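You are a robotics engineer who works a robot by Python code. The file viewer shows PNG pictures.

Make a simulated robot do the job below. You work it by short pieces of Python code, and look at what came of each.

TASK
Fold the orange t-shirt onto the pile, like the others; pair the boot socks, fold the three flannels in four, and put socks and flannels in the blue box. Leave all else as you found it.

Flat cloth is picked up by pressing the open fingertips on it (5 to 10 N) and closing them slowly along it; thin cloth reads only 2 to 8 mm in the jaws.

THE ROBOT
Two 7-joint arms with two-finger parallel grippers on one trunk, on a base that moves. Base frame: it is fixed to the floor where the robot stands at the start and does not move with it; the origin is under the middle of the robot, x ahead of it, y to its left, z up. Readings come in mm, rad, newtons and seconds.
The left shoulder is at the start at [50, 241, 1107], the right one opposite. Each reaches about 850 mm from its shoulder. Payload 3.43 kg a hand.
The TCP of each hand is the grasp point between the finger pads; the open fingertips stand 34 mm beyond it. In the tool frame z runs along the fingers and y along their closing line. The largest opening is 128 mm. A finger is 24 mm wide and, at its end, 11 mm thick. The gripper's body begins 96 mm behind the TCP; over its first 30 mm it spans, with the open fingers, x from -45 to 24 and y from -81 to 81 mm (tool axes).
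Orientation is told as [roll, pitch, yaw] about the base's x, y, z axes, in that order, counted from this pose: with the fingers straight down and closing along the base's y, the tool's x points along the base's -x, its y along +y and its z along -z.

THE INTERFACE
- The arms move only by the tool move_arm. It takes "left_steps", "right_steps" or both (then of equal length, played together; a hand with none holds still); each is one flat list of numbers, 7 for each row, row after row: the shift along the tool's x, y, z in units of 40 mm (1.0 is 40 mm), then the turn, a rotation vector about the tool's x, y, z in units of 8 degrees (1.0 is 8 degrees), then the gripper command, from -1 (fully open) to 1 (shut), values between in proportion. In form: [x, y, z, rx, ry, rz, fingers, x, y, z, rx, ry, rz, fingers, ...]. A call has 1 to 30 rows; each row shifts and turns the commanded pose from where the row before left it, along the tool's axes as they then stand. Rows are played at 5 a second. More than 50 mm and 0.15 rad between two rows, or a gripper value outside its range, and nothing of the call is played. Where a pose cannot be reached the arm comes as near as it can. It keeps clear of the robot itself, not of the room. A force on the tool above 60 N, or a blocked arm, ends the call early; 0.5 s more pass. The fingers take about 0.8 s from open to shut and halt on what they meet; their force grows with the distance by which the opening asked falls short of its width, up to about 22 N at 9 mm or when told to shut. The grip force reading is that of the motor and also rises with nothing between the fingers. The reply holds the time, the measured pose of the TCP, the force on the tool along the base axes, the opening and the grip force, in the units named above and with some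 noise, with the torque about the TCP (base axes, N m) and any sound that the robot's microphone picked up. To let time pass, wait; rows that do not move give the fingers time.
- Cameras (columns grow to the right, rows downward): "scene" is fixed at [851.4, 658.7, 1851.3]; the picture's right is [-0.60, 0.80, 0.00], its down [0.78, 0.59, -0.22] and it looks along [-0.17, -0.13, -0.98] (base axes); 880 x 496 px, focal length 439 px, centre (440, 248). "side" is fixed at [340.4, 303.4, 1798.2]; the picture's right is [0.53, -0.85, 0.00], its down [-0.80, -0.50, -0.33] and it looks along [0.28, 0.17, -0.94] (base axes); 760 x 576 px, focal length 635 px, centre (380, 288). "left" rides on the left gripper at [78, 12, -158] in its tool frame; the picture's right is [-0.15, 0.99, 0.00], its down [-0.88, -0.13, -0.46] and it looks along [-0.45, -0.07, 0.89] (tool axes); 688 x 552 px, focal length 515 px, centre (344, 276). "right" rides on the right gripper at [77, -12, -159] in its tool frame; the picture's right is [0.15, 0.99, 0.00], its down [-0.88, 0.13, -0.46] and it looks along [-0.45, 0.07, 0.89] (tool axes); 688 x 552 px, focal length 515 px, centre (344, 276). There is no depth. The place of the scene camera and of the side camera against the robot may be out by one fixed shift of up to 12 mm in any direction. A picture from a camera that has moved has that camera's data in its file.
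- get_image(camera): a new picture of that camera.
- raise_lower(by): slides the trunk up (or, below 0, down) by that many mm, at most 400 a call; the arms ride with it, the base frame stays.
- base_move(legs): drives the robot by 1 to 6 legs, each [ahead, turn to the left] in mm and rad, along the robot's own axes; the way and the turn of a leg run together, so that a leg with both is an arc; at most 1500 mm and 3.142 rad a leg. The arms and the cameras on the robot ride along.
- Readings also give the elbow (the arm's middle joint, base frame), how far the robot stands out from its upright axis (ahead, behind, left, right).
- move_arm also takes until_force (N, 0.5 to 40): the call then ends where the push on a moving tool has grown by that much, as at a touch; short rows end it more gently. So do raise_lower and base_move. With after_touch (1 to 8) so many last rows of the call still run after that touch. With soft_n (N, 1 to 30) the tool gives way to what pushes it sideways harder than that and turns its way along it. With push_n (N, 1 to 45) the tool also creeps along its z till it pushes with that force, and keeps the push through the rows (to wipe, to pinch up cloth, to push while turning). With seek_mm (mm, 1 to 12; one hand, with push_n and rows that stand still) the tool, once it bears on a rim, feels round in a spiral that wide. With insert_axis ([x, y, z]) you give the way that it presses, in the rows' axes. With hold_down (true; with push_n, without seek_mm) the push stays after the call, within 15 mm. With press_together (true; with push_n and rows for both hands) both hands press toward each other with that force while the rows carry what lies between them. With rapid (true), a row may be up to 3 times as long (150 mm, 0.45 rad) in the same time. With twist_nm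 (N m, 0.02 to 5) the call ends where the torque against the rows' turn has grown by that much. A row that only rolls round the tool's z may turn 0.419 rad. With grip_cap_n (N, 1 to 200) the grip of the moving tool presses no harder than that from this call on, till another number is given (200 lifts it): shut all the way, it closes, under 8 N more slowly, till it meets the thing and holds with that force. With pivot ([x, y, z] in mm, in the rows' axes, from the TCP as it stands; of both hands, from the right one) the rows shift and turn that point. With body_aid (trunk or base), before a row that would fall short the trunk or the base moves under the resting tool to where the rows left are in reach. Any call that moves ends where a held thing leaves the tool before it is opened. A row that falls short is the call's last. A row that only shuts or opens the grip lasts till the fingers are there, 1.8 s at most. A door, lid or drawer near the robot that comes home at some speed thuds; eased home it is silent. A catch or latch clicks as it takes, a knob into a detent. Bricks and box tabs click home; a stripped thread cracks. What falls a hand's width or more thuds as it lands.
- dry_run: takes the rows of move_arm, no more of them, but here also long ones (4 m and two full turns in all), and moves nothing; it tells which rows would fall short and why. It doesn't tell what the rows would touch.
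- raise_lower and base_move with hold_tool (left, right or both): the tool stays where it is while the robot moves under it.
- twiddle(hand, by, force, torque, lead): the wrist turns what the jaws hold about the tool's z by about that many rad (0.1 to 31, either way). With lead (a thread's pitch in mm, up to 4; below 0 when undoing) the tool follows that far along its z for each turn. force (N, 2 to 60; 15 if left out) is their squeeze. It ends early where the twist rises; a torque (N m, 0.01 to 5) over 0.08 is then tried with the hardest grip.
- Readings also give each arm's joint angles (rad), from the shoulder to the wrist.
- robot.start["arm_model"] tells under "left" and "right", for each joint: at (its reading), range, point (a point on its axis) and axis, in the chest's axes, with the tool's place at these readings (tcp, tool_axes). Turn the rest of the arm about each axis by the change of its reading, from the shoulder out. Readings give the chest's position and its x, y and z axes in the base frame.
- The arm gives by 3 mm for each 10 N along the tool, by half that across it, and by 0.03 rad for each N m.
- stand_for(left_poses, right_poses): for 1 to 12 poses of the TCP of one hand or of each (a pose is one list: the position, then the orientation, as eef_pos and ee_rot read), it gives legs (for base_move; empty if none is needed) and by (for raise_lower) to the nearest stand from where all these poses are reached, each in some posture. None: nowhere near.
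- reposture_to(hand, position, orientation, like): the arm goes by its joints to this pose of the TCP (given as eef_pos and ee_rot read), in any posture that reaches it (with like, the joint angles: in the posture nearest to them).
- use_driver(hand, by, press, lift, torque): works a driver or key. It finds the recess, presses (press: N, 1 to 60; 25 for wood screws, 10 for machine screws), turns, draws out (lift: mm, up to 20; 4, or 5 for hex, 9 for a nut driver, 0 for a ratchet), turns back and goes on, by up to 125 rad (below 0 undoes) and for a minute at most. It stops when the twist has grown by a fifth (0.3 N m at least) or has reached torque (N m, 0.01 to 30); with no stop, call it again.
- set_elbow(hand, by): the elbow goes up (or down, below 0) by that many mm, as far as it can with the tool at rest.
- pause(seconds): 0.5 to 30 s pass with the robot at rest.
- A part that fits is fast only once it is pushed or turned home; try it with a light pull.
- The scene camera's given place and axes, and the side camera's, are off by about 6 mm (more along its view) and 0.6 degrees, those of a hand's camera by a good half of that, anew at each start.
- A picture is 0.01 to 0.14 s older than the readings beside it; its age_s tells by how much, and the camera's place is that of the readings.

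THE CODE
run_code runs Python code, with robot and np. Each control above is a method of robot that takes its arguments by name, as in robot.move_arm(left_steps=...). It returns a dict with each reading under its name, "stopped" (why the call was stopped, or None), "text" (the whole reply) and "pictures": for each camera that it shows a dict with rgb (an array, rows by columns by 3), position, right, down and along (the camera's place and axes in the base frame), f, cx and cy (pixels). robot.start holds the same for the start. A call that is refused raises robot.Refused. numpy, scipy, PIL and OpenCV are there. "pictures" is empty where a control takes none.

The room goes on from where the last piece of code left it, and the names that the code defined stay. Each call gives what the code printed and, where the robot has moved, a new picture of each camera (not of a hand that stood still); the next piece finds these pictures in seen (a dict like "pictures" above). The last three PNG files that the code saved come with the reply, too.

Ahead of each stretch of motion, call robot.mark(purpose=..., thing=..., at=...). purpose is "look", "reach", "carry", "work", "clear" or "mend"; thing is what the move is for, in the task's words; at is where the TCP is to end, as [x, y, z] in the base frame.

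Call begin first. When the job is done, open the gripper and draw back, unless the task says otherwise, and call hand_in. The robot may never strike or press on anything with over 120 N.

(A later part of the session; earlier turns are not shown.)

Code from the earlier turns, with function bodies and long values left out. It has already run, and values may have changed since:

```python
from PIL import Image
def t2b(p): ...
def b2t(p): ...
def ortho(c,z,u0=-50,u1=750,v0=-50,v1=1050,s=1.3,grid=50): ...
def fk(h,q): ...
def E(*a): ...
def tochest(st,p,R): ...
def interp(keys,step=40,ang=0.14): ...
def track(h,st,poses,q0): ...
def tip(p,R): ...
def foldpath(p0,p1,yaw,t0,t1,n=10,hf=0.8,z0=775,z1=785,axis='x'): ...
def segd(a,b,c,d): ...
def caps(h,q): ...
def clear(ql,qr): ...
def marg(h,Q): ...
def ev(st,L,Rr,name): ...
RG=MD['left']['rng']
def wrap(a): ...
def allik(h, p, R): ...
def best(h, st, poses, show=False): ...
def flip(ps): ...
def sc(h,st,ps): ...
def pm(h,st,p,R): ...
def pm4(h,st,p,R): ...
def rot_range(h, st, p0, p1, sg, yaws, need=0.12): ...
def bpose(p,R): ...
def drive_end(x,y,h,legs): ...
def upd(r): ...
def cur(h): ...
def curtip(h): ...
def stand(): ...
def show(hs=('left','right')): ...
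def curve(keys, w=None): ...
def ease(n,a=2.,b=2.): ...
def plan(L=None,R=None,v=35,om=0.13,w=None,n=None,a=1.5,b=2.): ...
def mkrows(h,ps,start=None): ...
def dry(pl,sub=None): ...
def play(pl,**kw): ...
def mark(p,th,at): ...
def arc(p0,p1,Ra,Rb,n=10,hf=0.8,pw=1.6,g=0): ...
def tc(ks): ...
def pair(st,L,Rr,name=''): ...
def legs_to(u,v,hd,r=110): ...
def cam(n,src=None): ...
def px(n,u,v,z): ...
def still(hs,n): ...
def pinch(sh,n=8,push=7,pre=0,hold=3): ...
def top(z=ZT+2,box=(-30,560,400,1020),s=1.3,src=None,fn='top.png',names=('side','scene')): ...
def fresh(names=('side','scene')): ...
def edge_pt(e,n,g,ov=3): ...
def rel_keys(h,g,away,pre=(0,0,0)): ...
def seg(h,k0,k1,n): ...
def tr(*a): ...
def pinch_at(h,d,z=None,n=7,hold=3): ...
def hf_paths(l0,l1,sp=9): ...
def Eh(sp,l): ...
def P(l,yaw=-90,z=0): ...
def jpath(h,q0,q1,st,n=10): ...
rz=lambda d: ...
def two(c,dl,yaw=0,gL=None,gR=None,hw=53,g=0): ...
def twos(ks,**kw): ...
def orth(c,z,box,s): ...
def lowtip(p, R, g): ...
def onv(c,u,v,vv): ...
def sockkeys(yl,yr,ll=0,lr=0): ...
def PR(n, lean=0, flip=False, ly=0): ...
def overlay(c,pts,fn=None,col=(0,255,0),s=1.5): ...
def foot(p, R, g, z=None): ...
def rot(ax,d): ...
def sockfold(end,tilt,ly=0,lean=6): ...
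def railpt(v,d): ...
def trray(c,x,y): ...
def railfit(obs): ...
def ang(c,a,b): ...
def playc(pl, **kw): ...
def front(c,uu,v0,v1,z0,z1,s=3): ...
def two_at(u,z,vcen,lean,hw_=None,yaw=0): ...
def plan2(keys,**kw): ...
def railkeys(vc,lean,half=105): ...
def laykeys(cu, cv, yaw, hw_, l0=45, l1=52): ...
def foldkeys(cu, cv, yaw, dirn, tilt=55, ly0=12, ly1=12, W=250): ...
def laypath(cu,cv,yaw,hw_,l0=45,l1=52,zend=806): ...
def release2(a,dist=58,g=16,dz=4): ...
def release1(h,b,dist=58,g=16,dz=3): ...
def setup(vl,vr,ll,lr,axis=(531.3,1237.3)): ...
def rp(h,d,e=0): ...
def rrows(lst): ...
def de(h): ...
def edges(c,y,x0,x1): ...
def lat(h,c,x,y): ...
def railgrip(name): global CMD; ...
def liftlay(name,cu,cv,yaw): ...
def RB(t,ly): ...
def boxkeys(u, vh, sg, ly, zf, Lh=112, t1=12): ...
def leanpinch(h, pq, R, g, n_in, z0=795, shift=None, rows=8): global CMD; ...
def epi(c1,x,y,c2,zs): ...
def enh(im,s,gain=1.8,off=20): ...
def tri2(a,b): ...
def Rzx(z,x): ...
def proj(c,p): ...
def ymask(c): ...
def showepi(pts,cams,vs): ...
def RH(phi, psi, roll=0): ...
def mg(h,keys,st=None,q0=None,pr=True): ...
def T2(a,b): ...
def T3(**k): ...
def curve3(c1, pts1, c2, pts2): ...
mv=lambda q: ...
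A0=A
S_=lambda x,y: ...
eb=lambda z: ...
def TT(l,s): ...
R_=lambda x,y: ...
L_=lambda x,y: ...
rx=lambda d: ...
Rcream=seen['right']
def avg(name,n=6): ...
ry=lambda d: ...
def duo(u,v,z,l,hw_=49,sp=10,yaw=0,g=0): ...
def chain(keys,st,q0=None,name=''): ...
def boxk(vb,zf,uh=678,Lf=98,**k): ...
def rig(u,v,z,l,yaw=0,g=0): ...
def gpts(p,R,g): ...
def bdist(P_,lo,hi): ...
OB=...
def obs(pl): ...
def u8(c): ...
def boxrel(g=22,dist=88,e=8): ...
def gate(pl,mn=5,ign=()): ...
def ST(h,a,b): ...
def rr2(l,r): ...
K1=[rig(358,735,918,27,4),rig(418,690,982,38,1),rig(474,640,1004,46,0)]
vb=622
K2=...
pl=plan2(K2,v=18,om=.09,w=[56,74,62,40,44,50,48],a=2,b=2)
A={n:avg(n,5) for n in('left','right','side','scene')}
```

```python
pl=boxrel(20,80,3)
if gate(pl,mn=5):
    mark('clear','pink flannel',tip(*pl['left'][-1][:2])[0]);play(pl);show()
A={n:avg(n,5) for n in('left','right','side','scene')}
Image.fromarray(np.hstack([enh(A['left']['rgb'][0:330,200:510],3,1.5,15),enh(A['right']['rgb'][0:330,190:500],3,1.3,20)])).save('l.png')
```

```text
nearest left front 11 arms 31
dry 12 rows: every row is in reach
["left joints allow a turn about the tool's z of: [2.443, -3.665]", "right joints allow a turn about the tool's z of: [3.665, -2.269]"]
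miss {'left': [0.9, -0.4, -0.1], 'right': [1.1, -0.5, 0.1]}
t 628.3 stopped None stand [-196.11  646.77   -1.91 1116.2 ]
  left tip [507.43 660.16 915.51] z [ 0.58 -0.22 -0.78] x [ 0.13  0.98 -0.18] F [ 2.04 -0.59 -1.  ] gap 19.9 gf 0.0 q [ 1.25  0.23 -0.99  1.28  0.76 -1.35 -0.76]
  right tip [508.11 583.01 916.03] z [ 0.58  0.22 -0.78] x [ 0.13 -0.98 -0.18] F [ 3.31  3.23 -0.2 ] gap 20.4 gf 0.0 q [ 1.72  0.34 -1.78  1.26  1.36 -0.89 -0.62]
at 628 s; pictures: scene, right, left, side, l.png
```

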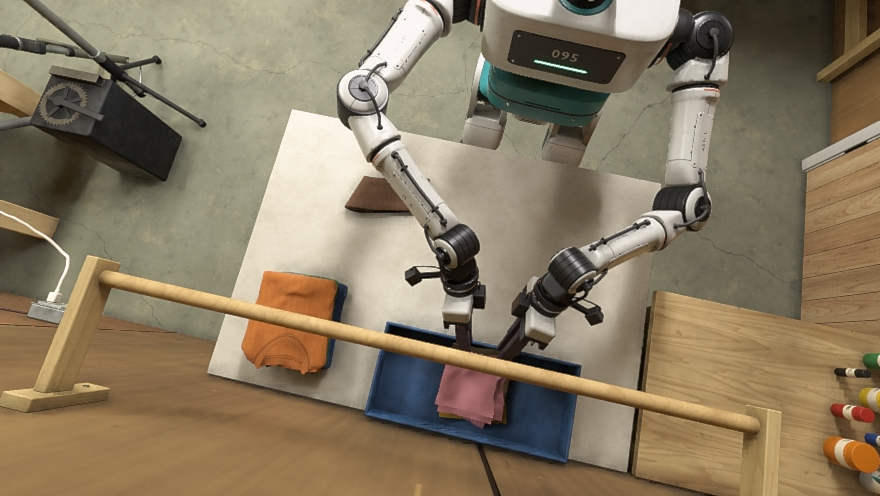

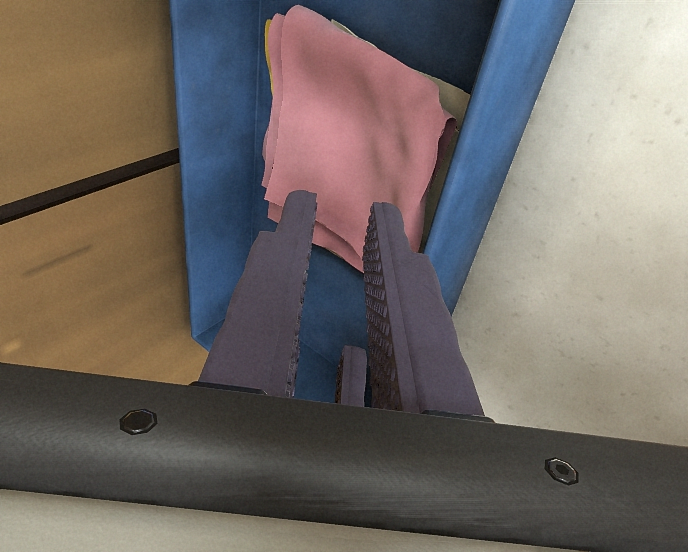

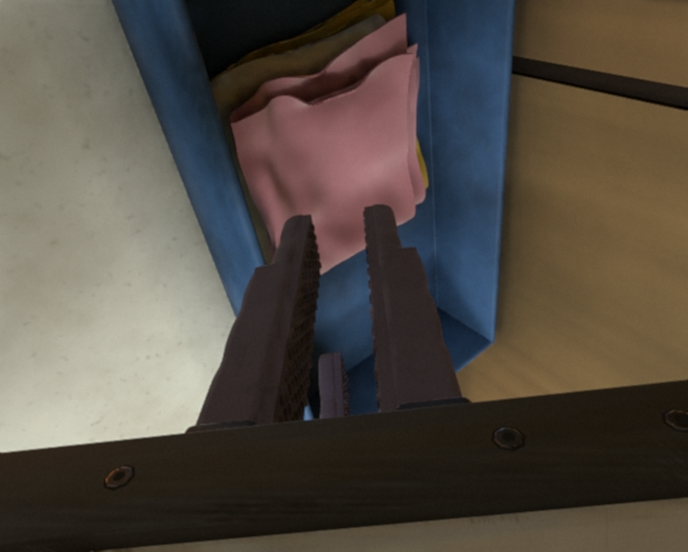

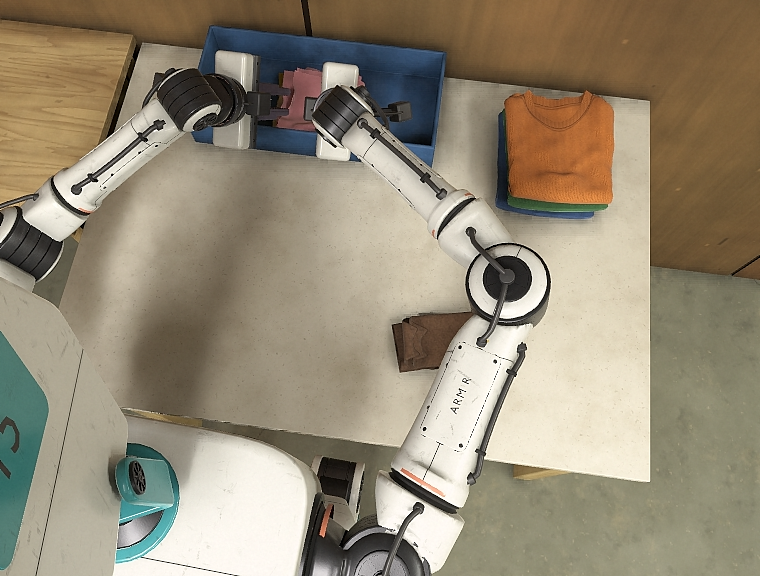

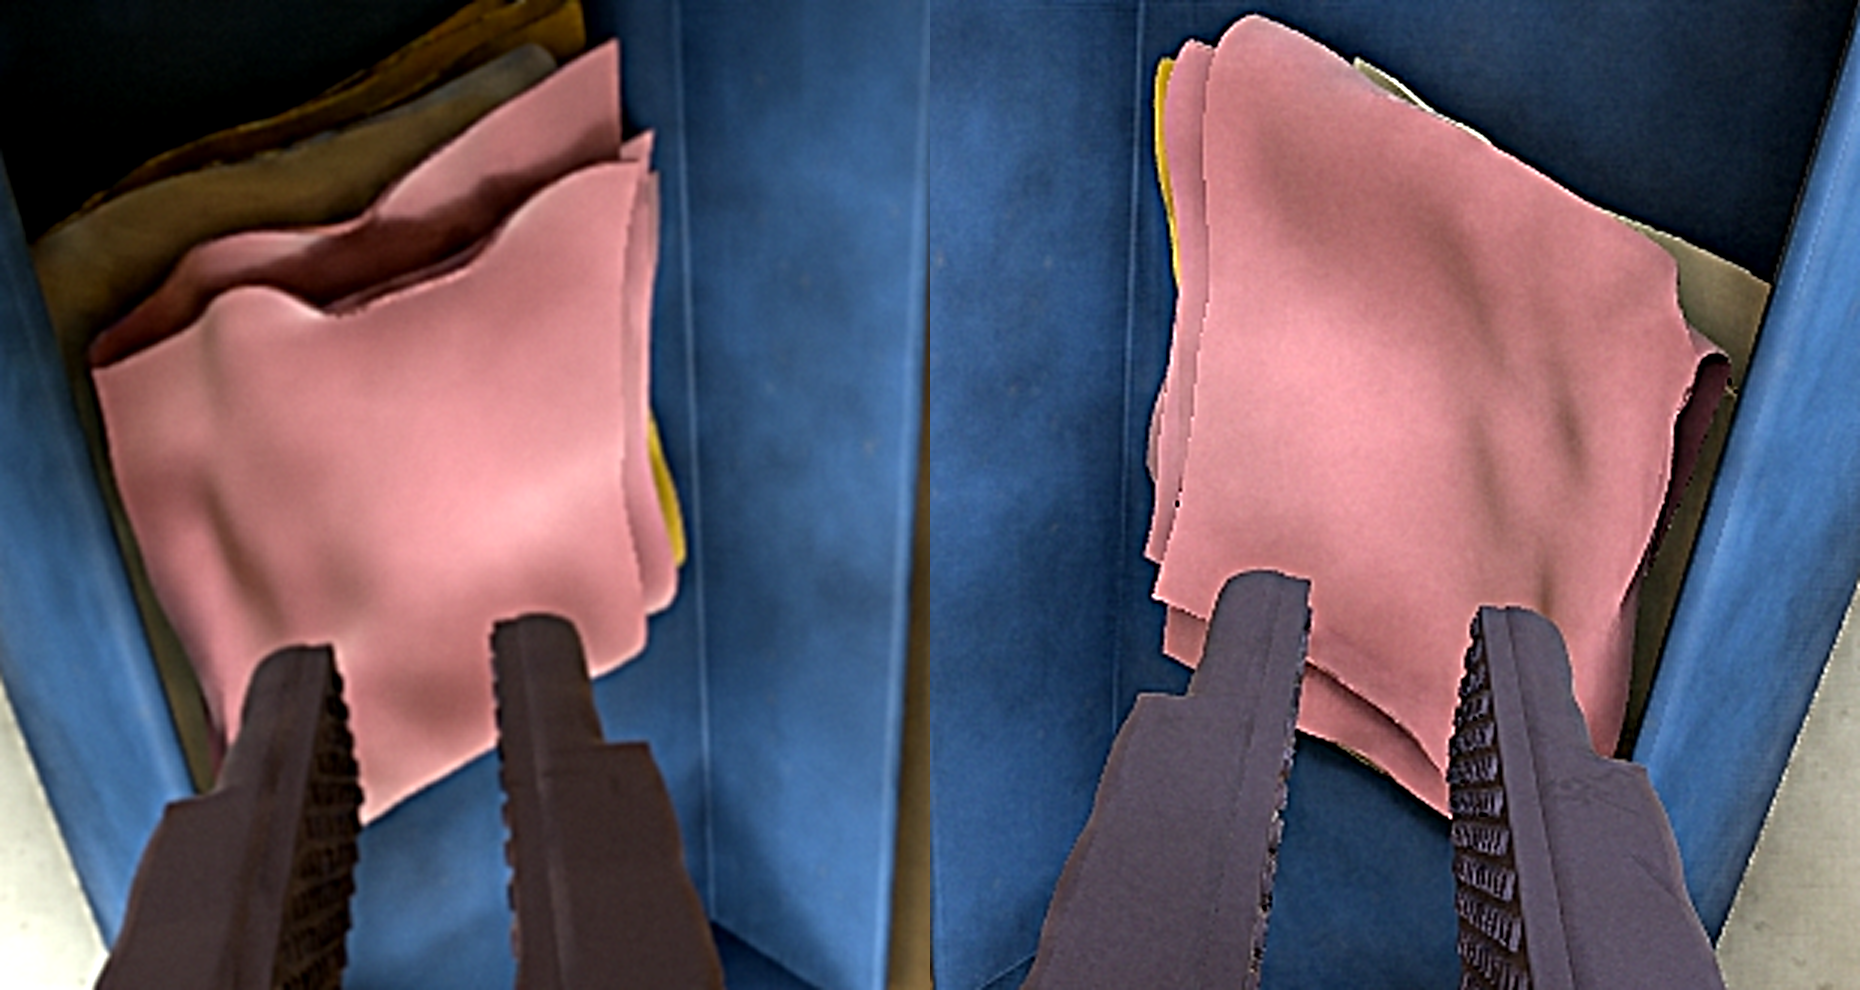

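```python
ims=[ortho(u8(cam('side',A0)),792,80,290,180,460,s=3.2),ortho(u8(cam('scene',A0)),792,80,290,180,460,s=3.2)]
Image.fromarray(np.hstack(ims)).save('c.png')
Image.fromarray(enh(Rcream['rgb'][0:270,420:660],4,1.7,20)).save('c2.png')
top(z=800,box=(470,720,380,740),s=2.4,src=A)
```

```text
at 628 s; pictures: c.png, c2.png, top.png
```

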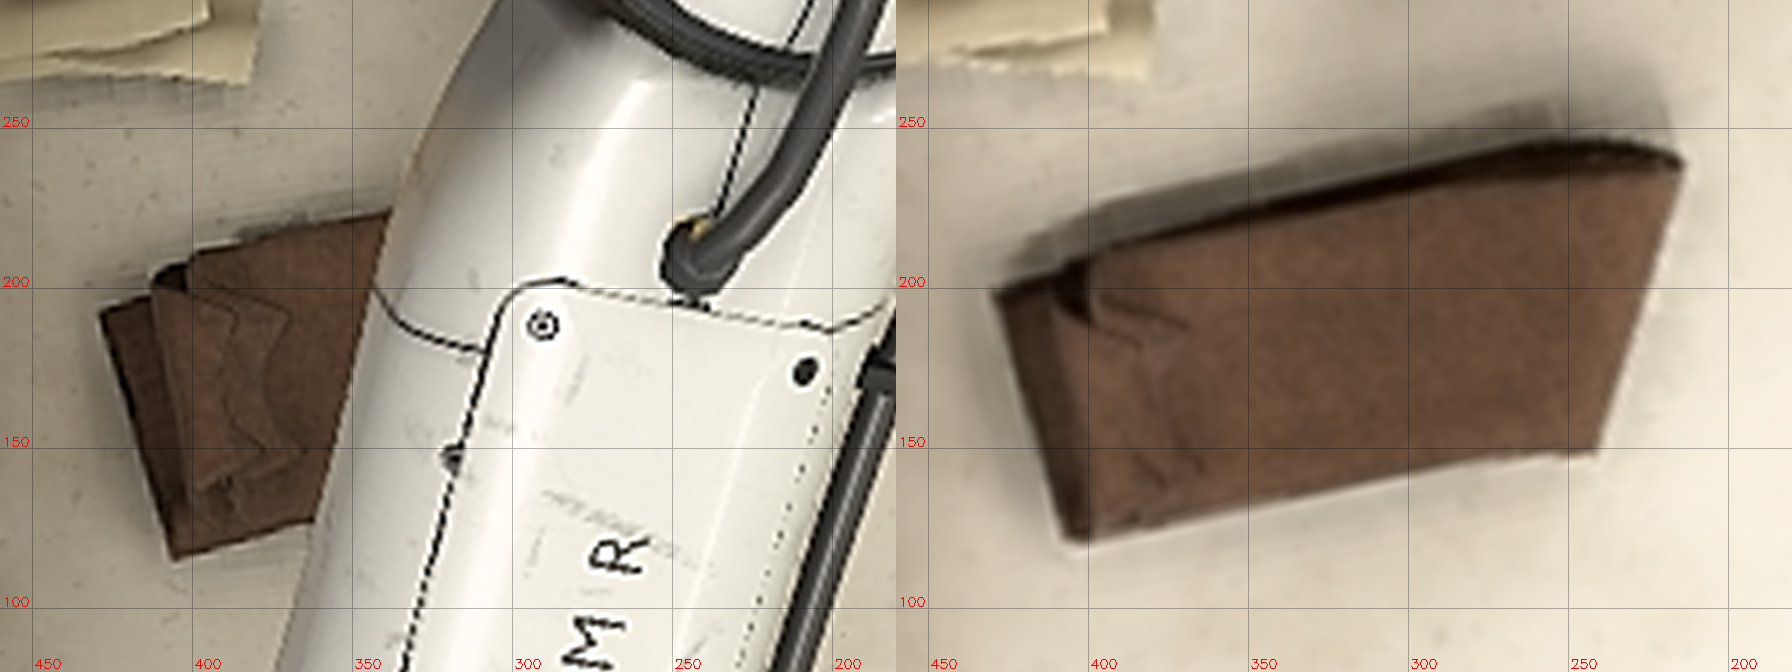

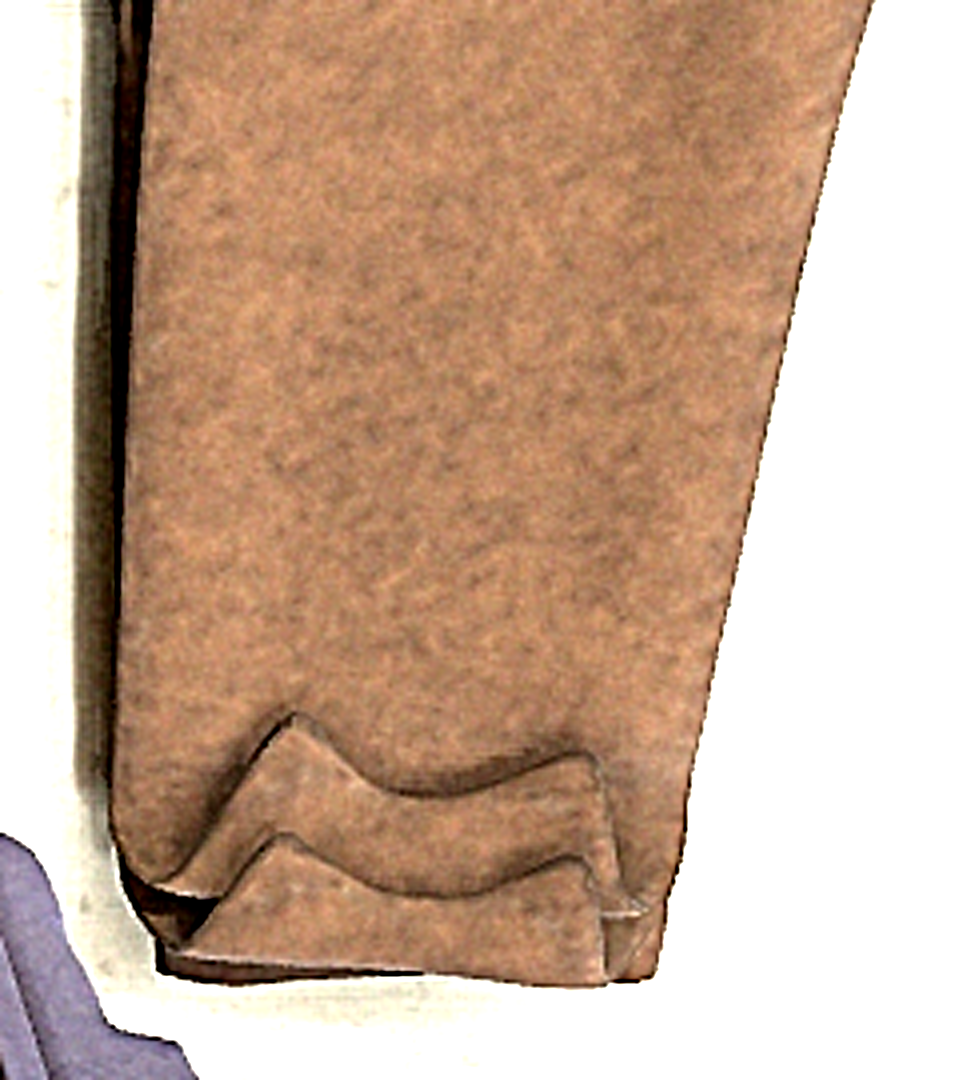

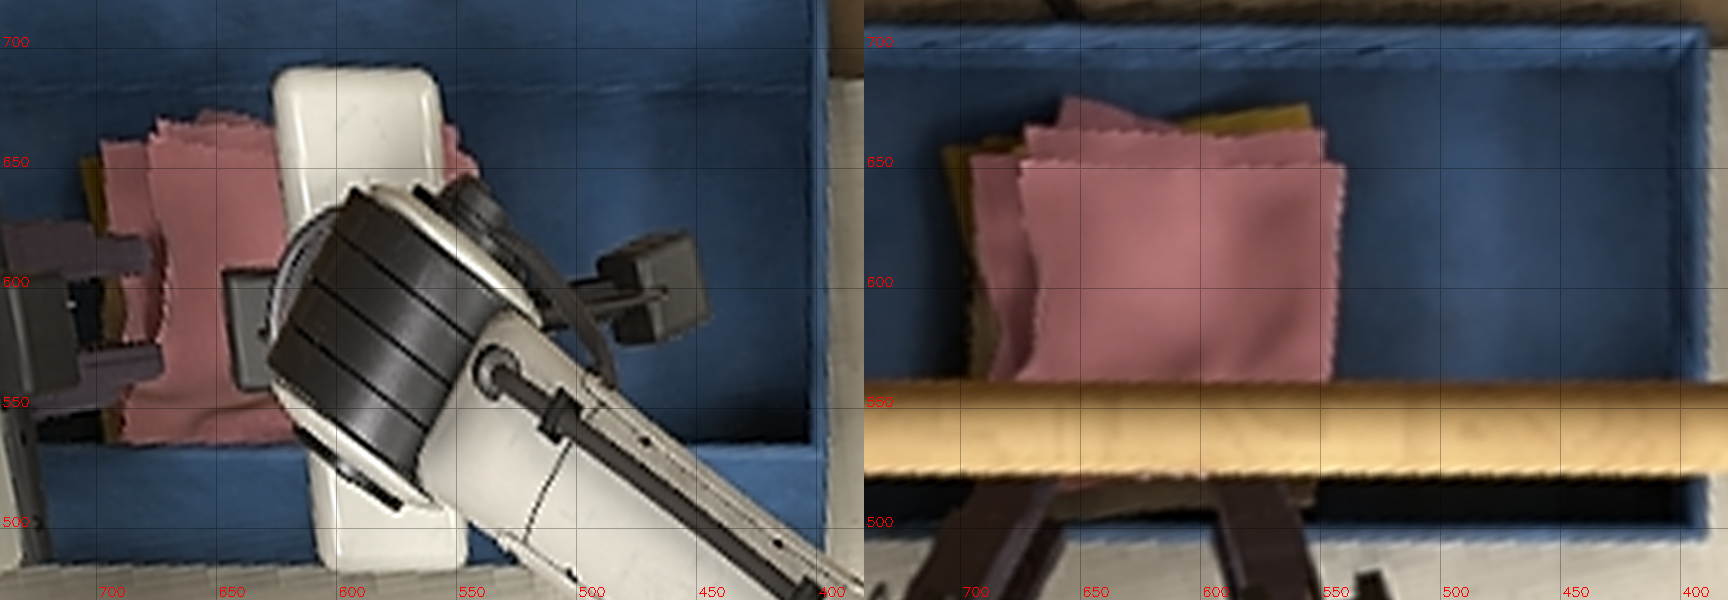

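```python
import inspect
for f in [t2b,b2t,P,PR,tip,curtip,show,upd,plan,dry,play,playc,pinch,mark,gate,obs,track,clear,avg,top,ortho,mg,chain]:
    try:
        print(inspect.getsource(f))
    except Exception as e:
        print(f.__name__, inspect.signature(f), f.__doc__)
print(stand)
from PIL import Image
Image.fromarray(avg('scene',4)).save('s.png')
Image.fromarray(avg('side',4)).save('d.png')
```

```text
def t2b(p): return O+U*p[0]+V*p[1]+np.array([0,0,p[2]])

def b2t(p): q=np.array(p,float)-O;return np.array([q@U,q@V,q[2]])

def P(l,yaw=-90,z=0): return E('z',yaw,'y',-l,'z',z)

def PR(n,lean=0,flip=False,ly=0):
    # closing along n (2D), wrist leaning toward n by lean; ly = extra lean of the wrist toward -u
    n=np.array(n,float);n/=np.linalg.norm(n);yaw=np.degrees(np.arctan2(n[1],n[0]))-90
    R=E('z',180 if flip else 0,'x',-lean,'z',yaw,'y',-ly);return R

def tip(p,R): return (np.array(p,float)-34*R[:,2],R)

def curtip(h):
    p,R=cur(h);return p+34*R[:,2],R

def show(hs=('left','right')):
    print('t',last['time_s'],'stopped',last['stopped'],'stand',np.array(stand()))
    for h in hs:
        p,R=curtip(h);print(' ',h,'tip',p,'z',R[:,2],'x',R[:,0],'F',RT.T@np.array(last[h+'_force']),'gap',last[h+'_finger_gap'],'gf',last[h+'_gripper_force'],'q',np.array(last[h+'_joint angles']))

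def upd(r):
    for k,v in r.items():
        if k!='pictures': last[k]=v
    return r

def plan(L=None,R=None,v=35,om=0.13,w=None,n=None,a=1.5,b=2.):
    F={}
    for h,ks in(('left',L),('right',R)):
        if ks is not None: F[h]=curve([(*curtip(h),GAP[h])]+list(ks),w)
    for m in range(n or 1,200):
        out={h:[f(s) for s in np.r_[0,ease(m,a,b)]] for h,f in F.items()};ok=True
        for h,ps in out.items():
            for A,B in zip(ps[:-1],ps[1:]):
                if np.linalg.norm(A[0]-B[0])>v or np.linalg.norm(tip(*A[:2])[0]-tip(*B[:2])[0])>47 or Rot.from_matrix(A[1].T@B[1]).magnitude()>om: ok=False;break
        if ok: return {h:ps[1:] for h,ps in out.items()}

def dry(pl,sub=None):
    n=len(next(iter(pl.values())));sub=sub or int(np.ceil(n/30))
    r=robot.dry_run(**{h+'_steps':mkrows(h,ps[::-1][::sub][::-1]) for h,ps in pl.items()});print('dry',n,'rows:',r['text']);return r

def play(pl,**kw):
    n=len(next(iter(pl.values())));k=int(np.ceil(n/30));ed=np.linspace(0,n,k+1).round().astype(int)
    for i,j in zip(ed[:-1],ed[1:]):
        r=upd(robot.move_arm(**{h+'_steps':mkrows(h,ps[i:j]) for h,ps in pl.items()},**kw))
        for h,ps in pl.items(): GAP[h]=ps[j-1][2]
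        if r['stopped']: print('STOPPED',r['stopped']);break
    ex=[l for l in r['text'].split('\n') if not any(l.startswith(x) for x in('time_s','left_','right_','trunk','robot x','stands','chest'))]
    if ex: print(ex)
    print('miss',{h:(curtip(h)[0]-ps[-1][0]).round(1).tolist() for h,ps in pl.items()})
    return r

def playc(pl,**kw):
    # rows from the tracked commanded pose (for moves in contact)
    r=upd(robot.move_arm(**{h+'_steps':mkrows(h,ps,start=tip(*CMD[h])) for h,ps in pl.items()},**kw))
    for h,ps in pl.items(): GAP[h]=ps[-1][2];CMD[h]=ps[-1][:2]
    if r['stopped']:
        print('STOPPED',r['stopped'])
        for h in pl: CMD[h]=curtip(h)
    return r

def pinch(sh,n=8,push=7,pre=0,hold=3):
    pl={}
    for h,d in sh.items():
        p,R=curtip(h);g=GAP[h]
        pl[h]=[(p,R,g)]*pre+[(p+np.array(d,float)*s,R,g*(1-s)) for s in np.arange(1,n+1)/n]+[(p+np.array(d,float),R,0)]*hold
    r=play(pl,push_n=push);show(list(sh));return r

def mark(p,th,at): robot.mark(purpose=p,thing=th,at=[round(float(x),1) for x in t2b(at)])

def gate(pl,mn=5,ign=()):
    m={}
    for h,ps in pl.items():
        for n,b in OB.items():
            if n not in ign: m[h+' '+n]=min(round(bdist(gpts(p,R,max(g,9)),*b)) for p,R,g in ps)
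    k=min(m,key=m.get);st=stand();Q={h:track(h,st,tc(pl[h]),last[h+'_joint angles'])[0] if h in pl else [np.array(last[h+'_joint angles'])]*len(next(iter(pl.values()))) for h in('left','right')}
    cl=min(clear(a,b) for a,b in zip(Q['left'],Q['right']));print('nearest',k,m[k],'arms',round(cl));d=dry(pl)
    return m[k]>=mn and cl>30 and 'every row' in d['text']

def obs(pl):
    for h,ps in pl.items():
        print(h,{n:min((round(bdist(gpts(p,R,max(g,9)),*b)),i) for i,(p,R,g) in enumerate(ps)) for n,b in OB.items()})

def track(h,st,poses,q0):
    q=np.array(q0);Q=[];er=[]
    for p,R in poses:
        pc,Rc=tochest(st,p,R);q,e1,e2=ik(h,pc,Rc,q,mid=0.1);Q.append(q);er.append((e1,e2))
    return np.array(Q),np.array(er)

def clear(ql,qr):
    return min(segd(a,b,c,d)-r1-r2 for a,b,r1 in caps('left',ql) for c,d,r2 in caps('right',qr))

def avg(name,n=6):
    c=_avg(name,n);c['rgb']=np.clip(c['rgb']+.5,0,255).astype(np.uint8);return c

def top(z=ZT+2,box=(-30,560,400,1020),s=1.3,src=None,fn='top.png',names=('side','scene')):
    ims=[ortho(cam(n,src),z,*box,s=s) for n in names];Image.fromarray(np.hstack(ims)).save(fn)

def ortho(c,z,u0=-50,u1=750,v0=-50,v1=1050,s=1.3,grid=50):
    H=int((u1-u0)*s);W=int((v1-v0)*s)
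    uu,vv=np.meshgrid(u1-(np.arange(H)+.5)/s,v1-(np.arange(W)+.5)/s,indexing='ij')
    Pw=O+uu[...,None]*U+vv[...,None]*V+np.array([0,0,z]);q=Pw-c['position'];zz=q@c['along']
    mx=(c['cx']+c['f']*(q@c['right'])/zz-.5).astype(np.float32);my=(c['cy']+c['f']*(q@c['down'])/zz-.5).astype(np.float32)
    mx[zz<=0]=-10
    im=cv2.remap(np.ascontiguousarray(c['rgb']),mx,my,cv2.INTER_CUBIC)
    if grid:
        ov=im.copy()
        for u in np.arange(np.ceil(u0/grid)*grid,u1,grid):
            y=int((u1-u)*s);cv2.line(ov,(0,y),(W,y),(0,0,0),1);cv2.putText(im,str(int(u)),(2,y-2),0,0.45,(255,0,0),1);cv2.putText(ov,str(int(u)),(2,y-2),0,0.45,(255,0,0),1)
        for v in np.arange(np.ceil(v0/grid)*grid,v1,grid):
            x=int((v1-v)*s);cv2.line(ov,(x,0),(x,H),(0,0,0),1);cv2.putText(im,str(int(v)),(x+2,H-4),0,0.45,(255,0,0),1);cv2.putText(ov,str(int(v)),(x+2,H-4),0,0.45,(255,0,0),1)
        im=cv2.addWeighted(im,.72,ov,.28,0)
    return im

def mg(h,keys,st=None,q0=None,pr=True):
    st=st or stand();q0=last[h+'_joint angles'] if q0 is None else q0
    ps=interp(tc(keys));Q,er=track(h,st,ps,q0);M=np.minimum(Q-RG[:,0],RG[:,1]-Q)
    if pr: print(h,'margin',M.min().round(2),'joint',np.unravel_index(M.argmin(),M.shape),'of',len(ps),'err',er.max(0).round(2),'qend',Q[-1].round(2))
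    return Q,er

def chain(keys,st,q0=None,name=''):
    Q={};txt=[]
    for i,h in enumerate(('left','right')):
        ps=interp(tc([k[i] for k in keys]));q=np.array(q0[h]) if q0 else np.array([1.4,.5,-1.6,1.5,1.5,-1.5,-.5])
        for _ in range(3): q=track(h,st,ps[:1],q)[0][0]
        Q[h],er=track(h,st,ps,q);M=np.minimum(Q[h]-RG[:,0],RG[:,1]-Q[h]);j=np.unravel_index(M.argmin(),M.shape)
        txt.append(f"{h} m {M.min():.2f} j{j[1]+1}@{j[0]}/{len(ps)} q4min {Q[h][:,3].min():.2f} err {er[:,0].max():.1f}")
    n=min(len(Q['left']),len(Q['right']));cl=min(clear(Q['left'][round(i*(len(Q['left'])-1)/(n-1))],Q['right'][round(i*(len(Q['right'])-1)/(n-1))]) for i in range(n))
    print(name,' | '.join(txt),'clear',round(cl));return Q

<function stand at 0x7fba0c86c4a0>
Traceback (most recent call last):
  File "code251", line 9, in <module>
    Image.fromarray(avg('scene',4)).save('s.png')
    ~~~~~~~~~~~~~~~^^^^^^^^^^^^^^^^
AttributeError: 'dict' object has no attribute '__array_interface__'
at 628 s; pictures: none, as the robot has not moved
```

```python
A={n:avg(n,6) for n in ('scene','side','left','right')}
Image.fromarray(A['scene']['rgb']).save('s.png')
Image.fromarray(A['side']['rgb']).save('d.png')
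top(box=(0,760,50,900),s=1.0,src=A)
show()
print(OB)
```

```text
t 628.3 stopped None stand [-196.11  646.77   -1.91 1116.2 ]
  left tip [507.43 660.16 915.51] z [ 0.58 -0.22 -0.78] x [ 0.13  0.98 -0.18] F [ 2.04 -0.59 -1.  ] gap 19.9 gf 0.0 q [ 1.25  0.23 -0.99  1.28  0.76 -1.35 -0.76]
  right tip [508.11 583.01 916.03] z [ 0.58  0.22 -0.78] x [ 0.13 -0.98 -0.18] F [ 3.31  3.23 -0.2 ] gap 20.4 gf 0.0 q [ 1.72  0.34 -1.78  1.26  1.36 -0.89 -0.62]
{'front': ((491, 398, 770), (499, 838, 858)), 'back': ((689, 398, 770), (700, 838, 858)), 'boxR': ((493, 398, 770), (702, 406, 858)), 'boxL': ((493, 830, 770), (702, 838, 858)), 'rail': ((519, 0, 1225), (543, 1100, 1250))}
at 628 s; pictures: s.png, d.png, top.png
```

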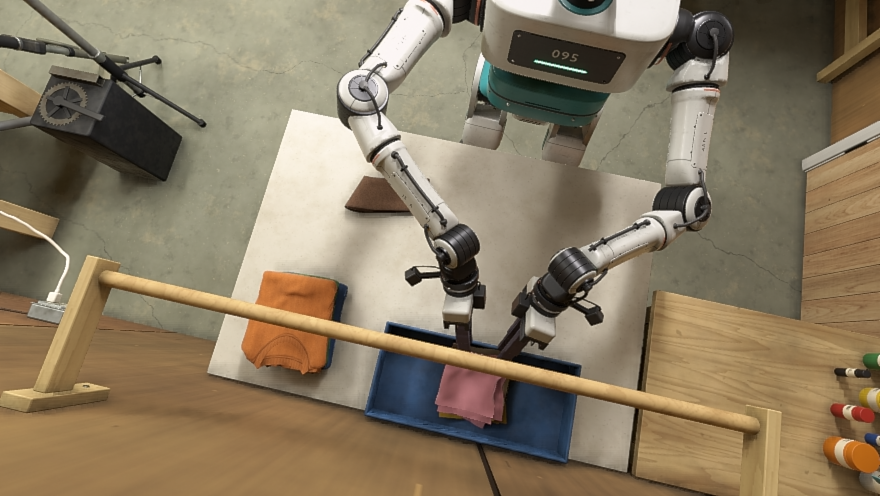

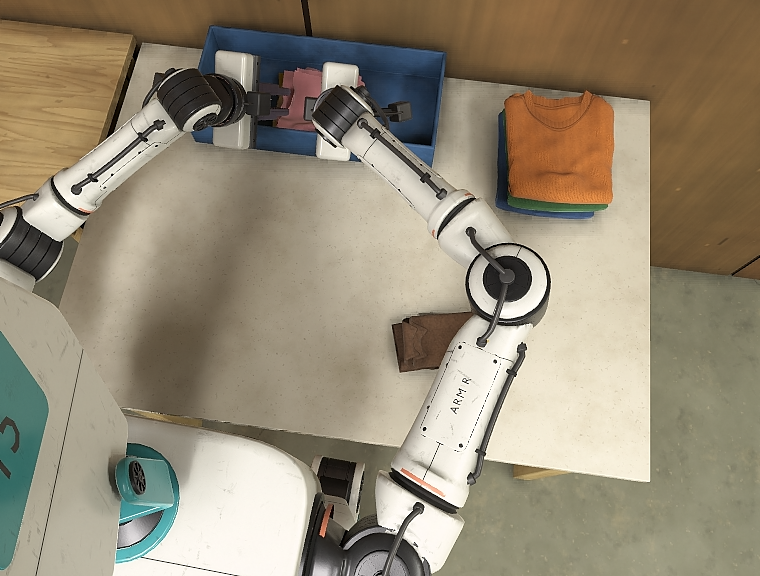

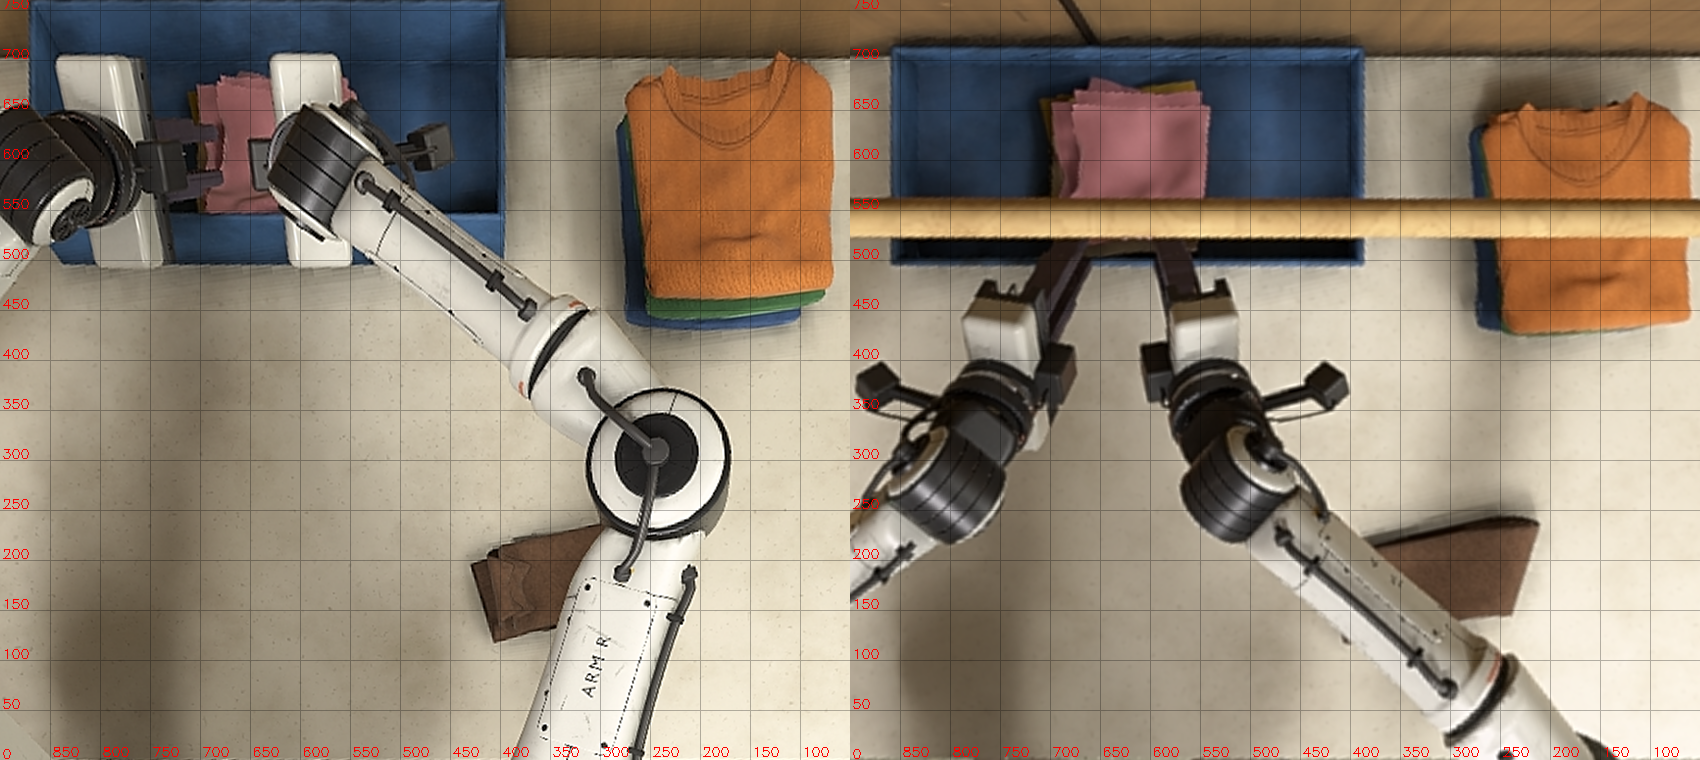

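```python
print(RG)
def un(a): return np.array([np.cos(np.radians(a)),np.sin(np.radians(a))])
Rc=curtip('right')[1];pc=curtip('right')[0]
for flip in(False,True):
  for ly in (0,10):
    Rp=PR(un(-88),8,flip,ly)
    keys=[(pc,Rc),(np.array([330,430,960.]),PR(un(-130),20,flip,0)),(np.array([192,250,870.]),Rp),(np.array([192,250,790.]),Rp),(np.array([192,300,900.]),Rp),(np.array([230,370,1030.]),PR(un(-110),15,flip)),
          (np.array([450,470,1065.]),PR(un(-175),42,flip)),(np.array([660,472,995.]),PR(un(-178),56,flip)),(np.array([600,472,890.]),PR(un(-178),40,flip)),(np.array([540,472,828.]),PR(un(-178),22,flip))]
    print(flip,ly,'x pick',Rp[:,0].round(2),'x box',keys[-1][1][:,0].round(2))
    Q,er=mg('right',keys)
    print(Q[::max(1,len(Q)//12)].round(2))
```

```text
[[-1.15  2.97]
 [-0.4   2.57]
 [-2.57  2.57]
 [ 0.03  2.51]
 [-2.86  2.86]
 [-2.01  2.01]
 [-3.    3.  ]]
False 0 x pick [1.   0.03 0.  ] x box [ 0.03 -1.    0.  ]
right margin 0.25 joint (np.int64(15), np.int64(6)) of 45 err [0.17 0.  ] qend [ 1.44  0.12 -1.32  0.55  1.17 -1.22 -1.2 ]
[[ 1.67  0.34 -1.71  1.24  1.32 -0.94 -0.64]
 [ 1.65  0.62 -1.54  1.5   1.47 -1.14 -1.11]
 [ 1.69  0.83 -1.46  1.64  1.66 -1.36 -1.54]
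 [ 1.7   1.07 -1.51  1.76  1.77 -1.47 -2.02]
 [ 1.63  1.3  -1.53  1.84  1.75 -1.55 -2.54]
 [ 1.23  1.36 -1.37  1.84  1.6  -1.41 -2.75]
 [ 1.45  1.32 -1.35  1.93  1.7  -1.6  -2.6 ]
 [ 1.9   1.2  -1.6   1.88  1.9  -1.65 -2.3 ]
 [ 2.09  1.06 -1.67  1.78  1.99 -1.56 -1.94]
 [ 1.99  0.96 -1.57  1.76  1.78 -1.39 -1.5 ]
 [ 1.92  0.8  -1.54  1.7   1.48 -1.3  -1.01]
 [ 1.83  0.6  -1.54  1.51  1.2  -1.23 -0.7 ]
 [ 1.66  0.4  -1.48  1.1   1.02 -1.   -0.82]
 [ 1.54  0.19 -1.4   0.67  1.   -0.85 -1.02]
 [ 1.46  0.19 -1.35  0.69  1.08 -1.07 -1.09]]
False 10 x pick [0.98 0.03 0.17] x box [ 0.03 -1.    0.  ]
right margin 0.27 joint (np.int64(15), np.int64(6)) of 45 err [0.17 0.  ] qend [ 1.44  0.12 -1.32  0.55  1.17 -1.22 -1.2 ]
[[ 1.67  0.34 -1.71  1.24  1.32 -0.94 -0.64]
 [ 1.65  0.62 -1.54  1.5   1.47 -1.14 -1.11]
 [ 1.69  0.83 -1.46  1.64  1.66 -1.36 -1.54]
 [ 1.69  1.1  -1.49  1.83  1.72 -1.44 -1.99]
 [ 1.57  1.42 -1.47  1.99  1.66 -1.43 -2.52]
 [ 1.23  1.5  -1.42  2.    1.52 -1.19 -2.73]
 [ 1.35  1.46 -1.27  2.1   1.61 -1.44 -2.58]
 [ 1.74  1.26 -1.39  1.97  1.82 -1.64 -2.27]
 [ 2.07  1.06 -1.64  1.78  1.98 -1.57 -1.93]
 [ 1.98  0.96 -1.57  1.76  1.77 -1.4  -1.5 ]
 [ 1.92  0.8  -1.54  1.7   1.48 -1.3  -1.01]
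 [ 1.83  0.6  -1.54  1.51  1.2  -1.23 -0.7 ]
 [ 1.66  0.4  -1.48  1.1   1.02 -1.   -0.82]
 [ 1.54  0.19 -1.4   0.67  1.   -0.85 -1.02]
 [ 1.46  0.19 -1.35  0.69  1.08 -1.07 -1.09]]
True 0 x pick [-1.   -0.03  0.  ] x box [-0.03  1.    0.  ]
right margin 0.38 joint (np.int64(33), np.int64(5)) of 56 err [0.05 0.  ] qend [ 1.37  0.09 -1.04  0.55  0.91 -1.29  1.9 ]
[[ 1.67  0.34 -1.71  1.24  1.32 -0.94 -0.64]
 [ 1.62  0.43 -1.52  1.39  1.23 -1.2  -0.12]
 [ 1.63  0.53 -1.47  1.48  1.32 -1.35  0.36]
 [ 1.69  0.65 -1.49  1.55  1.49 -1.4   0.82]
 [ 1.74  0.8  -1.51  1.63  1.67 -1.41  1.26]
 [ 1.72  1.07 -1.53  1.76  1.78 -1.46  1.12]
 [ 1.67  1.38 -1.62  1.86  1.73 -1.56  0.41]
 [ 1.53  1.35 -1.53  1.91  1.68 -1.5   0.49]
 [ 1.96  1.2  -1.67  1.88  1.92 -1.63  0.83]
 [ 2.07  1.03 -1.65  1.77  1.93 -1.5   1.34]
 [ 1.95  0.86 -1.56  1.73  1.59 -1.31  1.97]
 [ 1.71  0.59 -1.36  1.51  1.11 -1.33  2.39]
 [ 1.48  0.26 -1.13  0.9   0.77 -1.01  2.14]
 [ 1.36  0.17 -1.05  0.73  0.78 -1.08  2.01]]
True 10 x pick [-0.98 -0.03 -0.17] x box [-0.03  1.    0.  ]
right margin 0.36 joint (np.int64(34), np.int64(5)) of 56 err [0.05 0.  ] qend [ 1.37  0.09 -1.04  0.55  0.91 -1.29  1.9 ]
[[ 1.67  0.34 -1.71  1.24  1.32 -0.94 -0.64]
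 [ 1.62  0.43 -1.52  1.39  1.23 -1.2  -0.12]
 [ 1.63  0.53 -1.47  1.48  1.32 -1.35  0.36]
 [ 1.69  0.65 -1.49  1.55  1.49 -1.4   0.82]
 [ 1.74  0.8  -1.51  1.63  1.67 -1.41  1.26]
 [ 1.71  1.1  -1.52  1.83  1.73 -1.43  1.16]
 [ 1.56  1.52 -1.5   2.03  1.64 -1.41  0.42]
 [ 1.39  1.48 -1.41  2.08  1.58 -1.35  0.51]
 [ 1.79  1.26 -1.45  1.97  1.83 -1.63  0.87]
 [ 2.05  1.03 -1.63  1.77  1.93 -1.5   1.34]
 [ 1.95  0.86 -1.55  1.73  1.59 -1.32  1.97]
 [ 1.71  0.58 -1.36  1.51  1.11 -1.33  2.39]
 [ 1.48  0.26 -1.13  0.9   0.76 -1.01  2.14]
 [ 1.36  0.17 -1.05  0.73  0.78 -1.08  2.01]]
at 628 s; pictures: none, as the robot has not moved
```

```python
Rp=PR(un(-92),8,False,4)
pl0,Rl0=curtip('left')
# left rest: hand back over the free table, fingers pointing a little to the right
Rl=Rzx([0.50,-0.50,-0.71],[0.3,1,-0.3]) if 'Rzx' in globals() else None
print(Rl.round(2))
Lk=[(np.array([400,745,965.]),Rzx([0.55,-0.34,-0.76],[0.2,1,-0.25]),50),(np.array([290,800,975.]),Rl,80)]
Rk=[(np.array([420,500,965.]),PR(un(-160),27,False,0),30),(np.array([262,315,925.]),PR(un(-108),12,False,3),50),(np.array([192,251,850.]),Rp,56)]
pl=plan(L=Lk,R=Rk,v=40,om=0.14)
print(len(pl['right']));obs(pl);print(gate(pl))
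mg('left',[(pl0,Rl0)]+[k[:2] for k in Lk]);mg('right',[(pc,Rc)]+[k[:2] for k in Rk])
# what the left camera would see
def camof(h,p,R):
    s=1 if h=='left' else -1
    t=tip(p,R)[0];pos=t+R@np.array([78,12*s,-158.]);rt=R@np.array([-0.15*s,0.99,0]);dn=R@np.array([-0.88,-0.13*s,-0.46]);al=R@np.array([-0.45,-0.07*s,0.89])
    return lambda q:(np.array([344,276])+515*np.array([(q-pos)@rt,(q-pos)@dn])/((q-pos)@al)).round()
f=camof('left',*Lk[-1][:2])
for q in [(192,250,790),(192,300,900),(230,370,1030),(230,370,850),(450,470,1060),(450,470,880),(660,470,990),(660,470,860)]: print(q,f(np.array(q,float)))
```

```text
[[ 0.34  0.8   0.5 ]
 [ 0.86 -0.06 -0.5 ]
 [-0.37  0.6  -0.71]]
16
left {'front': (46, 0), 'back': (181, 0), 'boxR': (252, 0), 'boxL': (145, 3), 'rail': (130, 0)}
right {'front': (50, 0), 'back': (186, 0), 'boxR': (151, 2), 'boxL': (249, 0), 'rail': (116, 2)}
nearest left front 46 arms 42
dry 16 rows: every row is in reach
True
left margin 0.27 joint (np.int64(8), np.int64(3)) of 9 err [0.03 0.  ] qend [ 1.14  1.22 -0.9   2.24  1.44 -1.11 -0.78]
right margin 0.35 joint (np.int64(14), np.int64(6)) of 15 err [0.11 0.  ] qend [ 1.51  1.44 -1.51  1.94  1.66 -1.45 -2.65]
(192, 250, 790) [281. 435.]
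(192, 300, 900) [322. 489.]
(230, 370, 1030) [415. 549.]
(230, 370, 850) [306. 422.]
(450, 470, 1060) [599. 387.]
(450, 470, 880) [451. 275.]
(660, 470, 990) [661. 210.]
(660, 470, 860) [558. 156.]
at 628 s; pictures: scene, side
```

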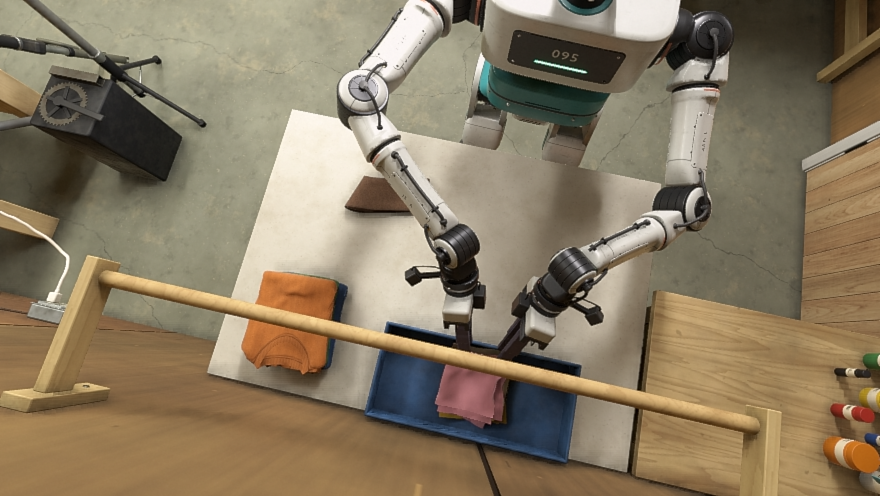

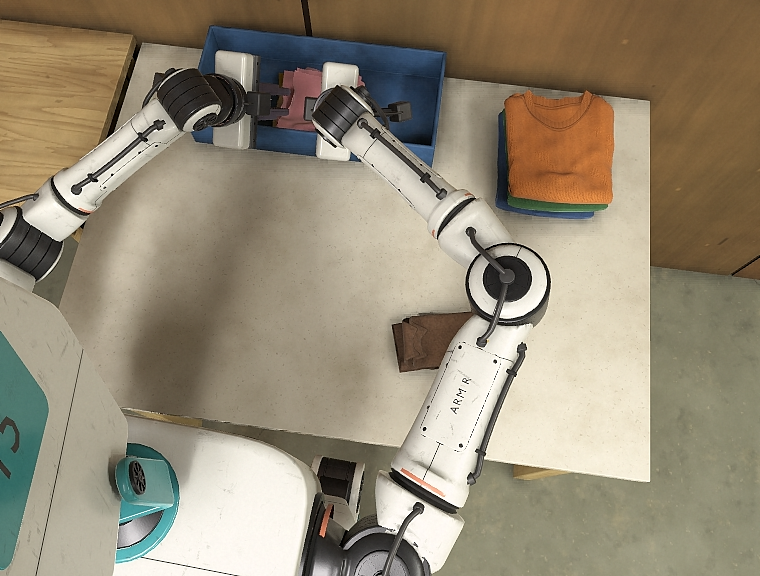

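```python
mark('reach','boot socks',tip(np.array([192,251,850.]),Rp)[0])
play(pl);show()
A={n:avg(n,6) for n in ('scene','side','left','right')}
ims=[ortho(A[n],790,80,300,170,470,s=2.2,grid=20) for n in('right','scene','side')]
Image.fromarray(np.hstack(ims)).save('top.png')
```

```text
["left joints allow a turn about the tool's z of: [2.094, -4.014]", "right joints allow a turn about the tool's z of: [5.585, -0.349]"]
miss {'left': [0.5, 0.7, 1.3], 'right': [0.7, -0.5, 1.4]}
t 632.5 stopped None stand [-196.11  646.77   -1.91 1115.4 ]
  left tip [290.52 800.75 976.32] z [ 0.5  -0.5  -0.71] x [ 0.34  0.86 -0.37] F [ 4.83 -0.96  0.8 ] gap 78.7 gf 0.1 q [ 0.84  1.07 -0.5   2.25  1.37 -1.32 -0.8 ]
  right tip [192.71 250.46 851.42] z [ 0.07  0.14 -0.99] x [ 1.   -0.04  0.07] F [ 1.1   1.48 -1.3 ] gap 54.0 gf 0.1 q [ 1.79  1.45 -1.79  1.94  1.69 -1.42 -2.66]
at 633 s; pictures: scene, right, left, side, top.png
```

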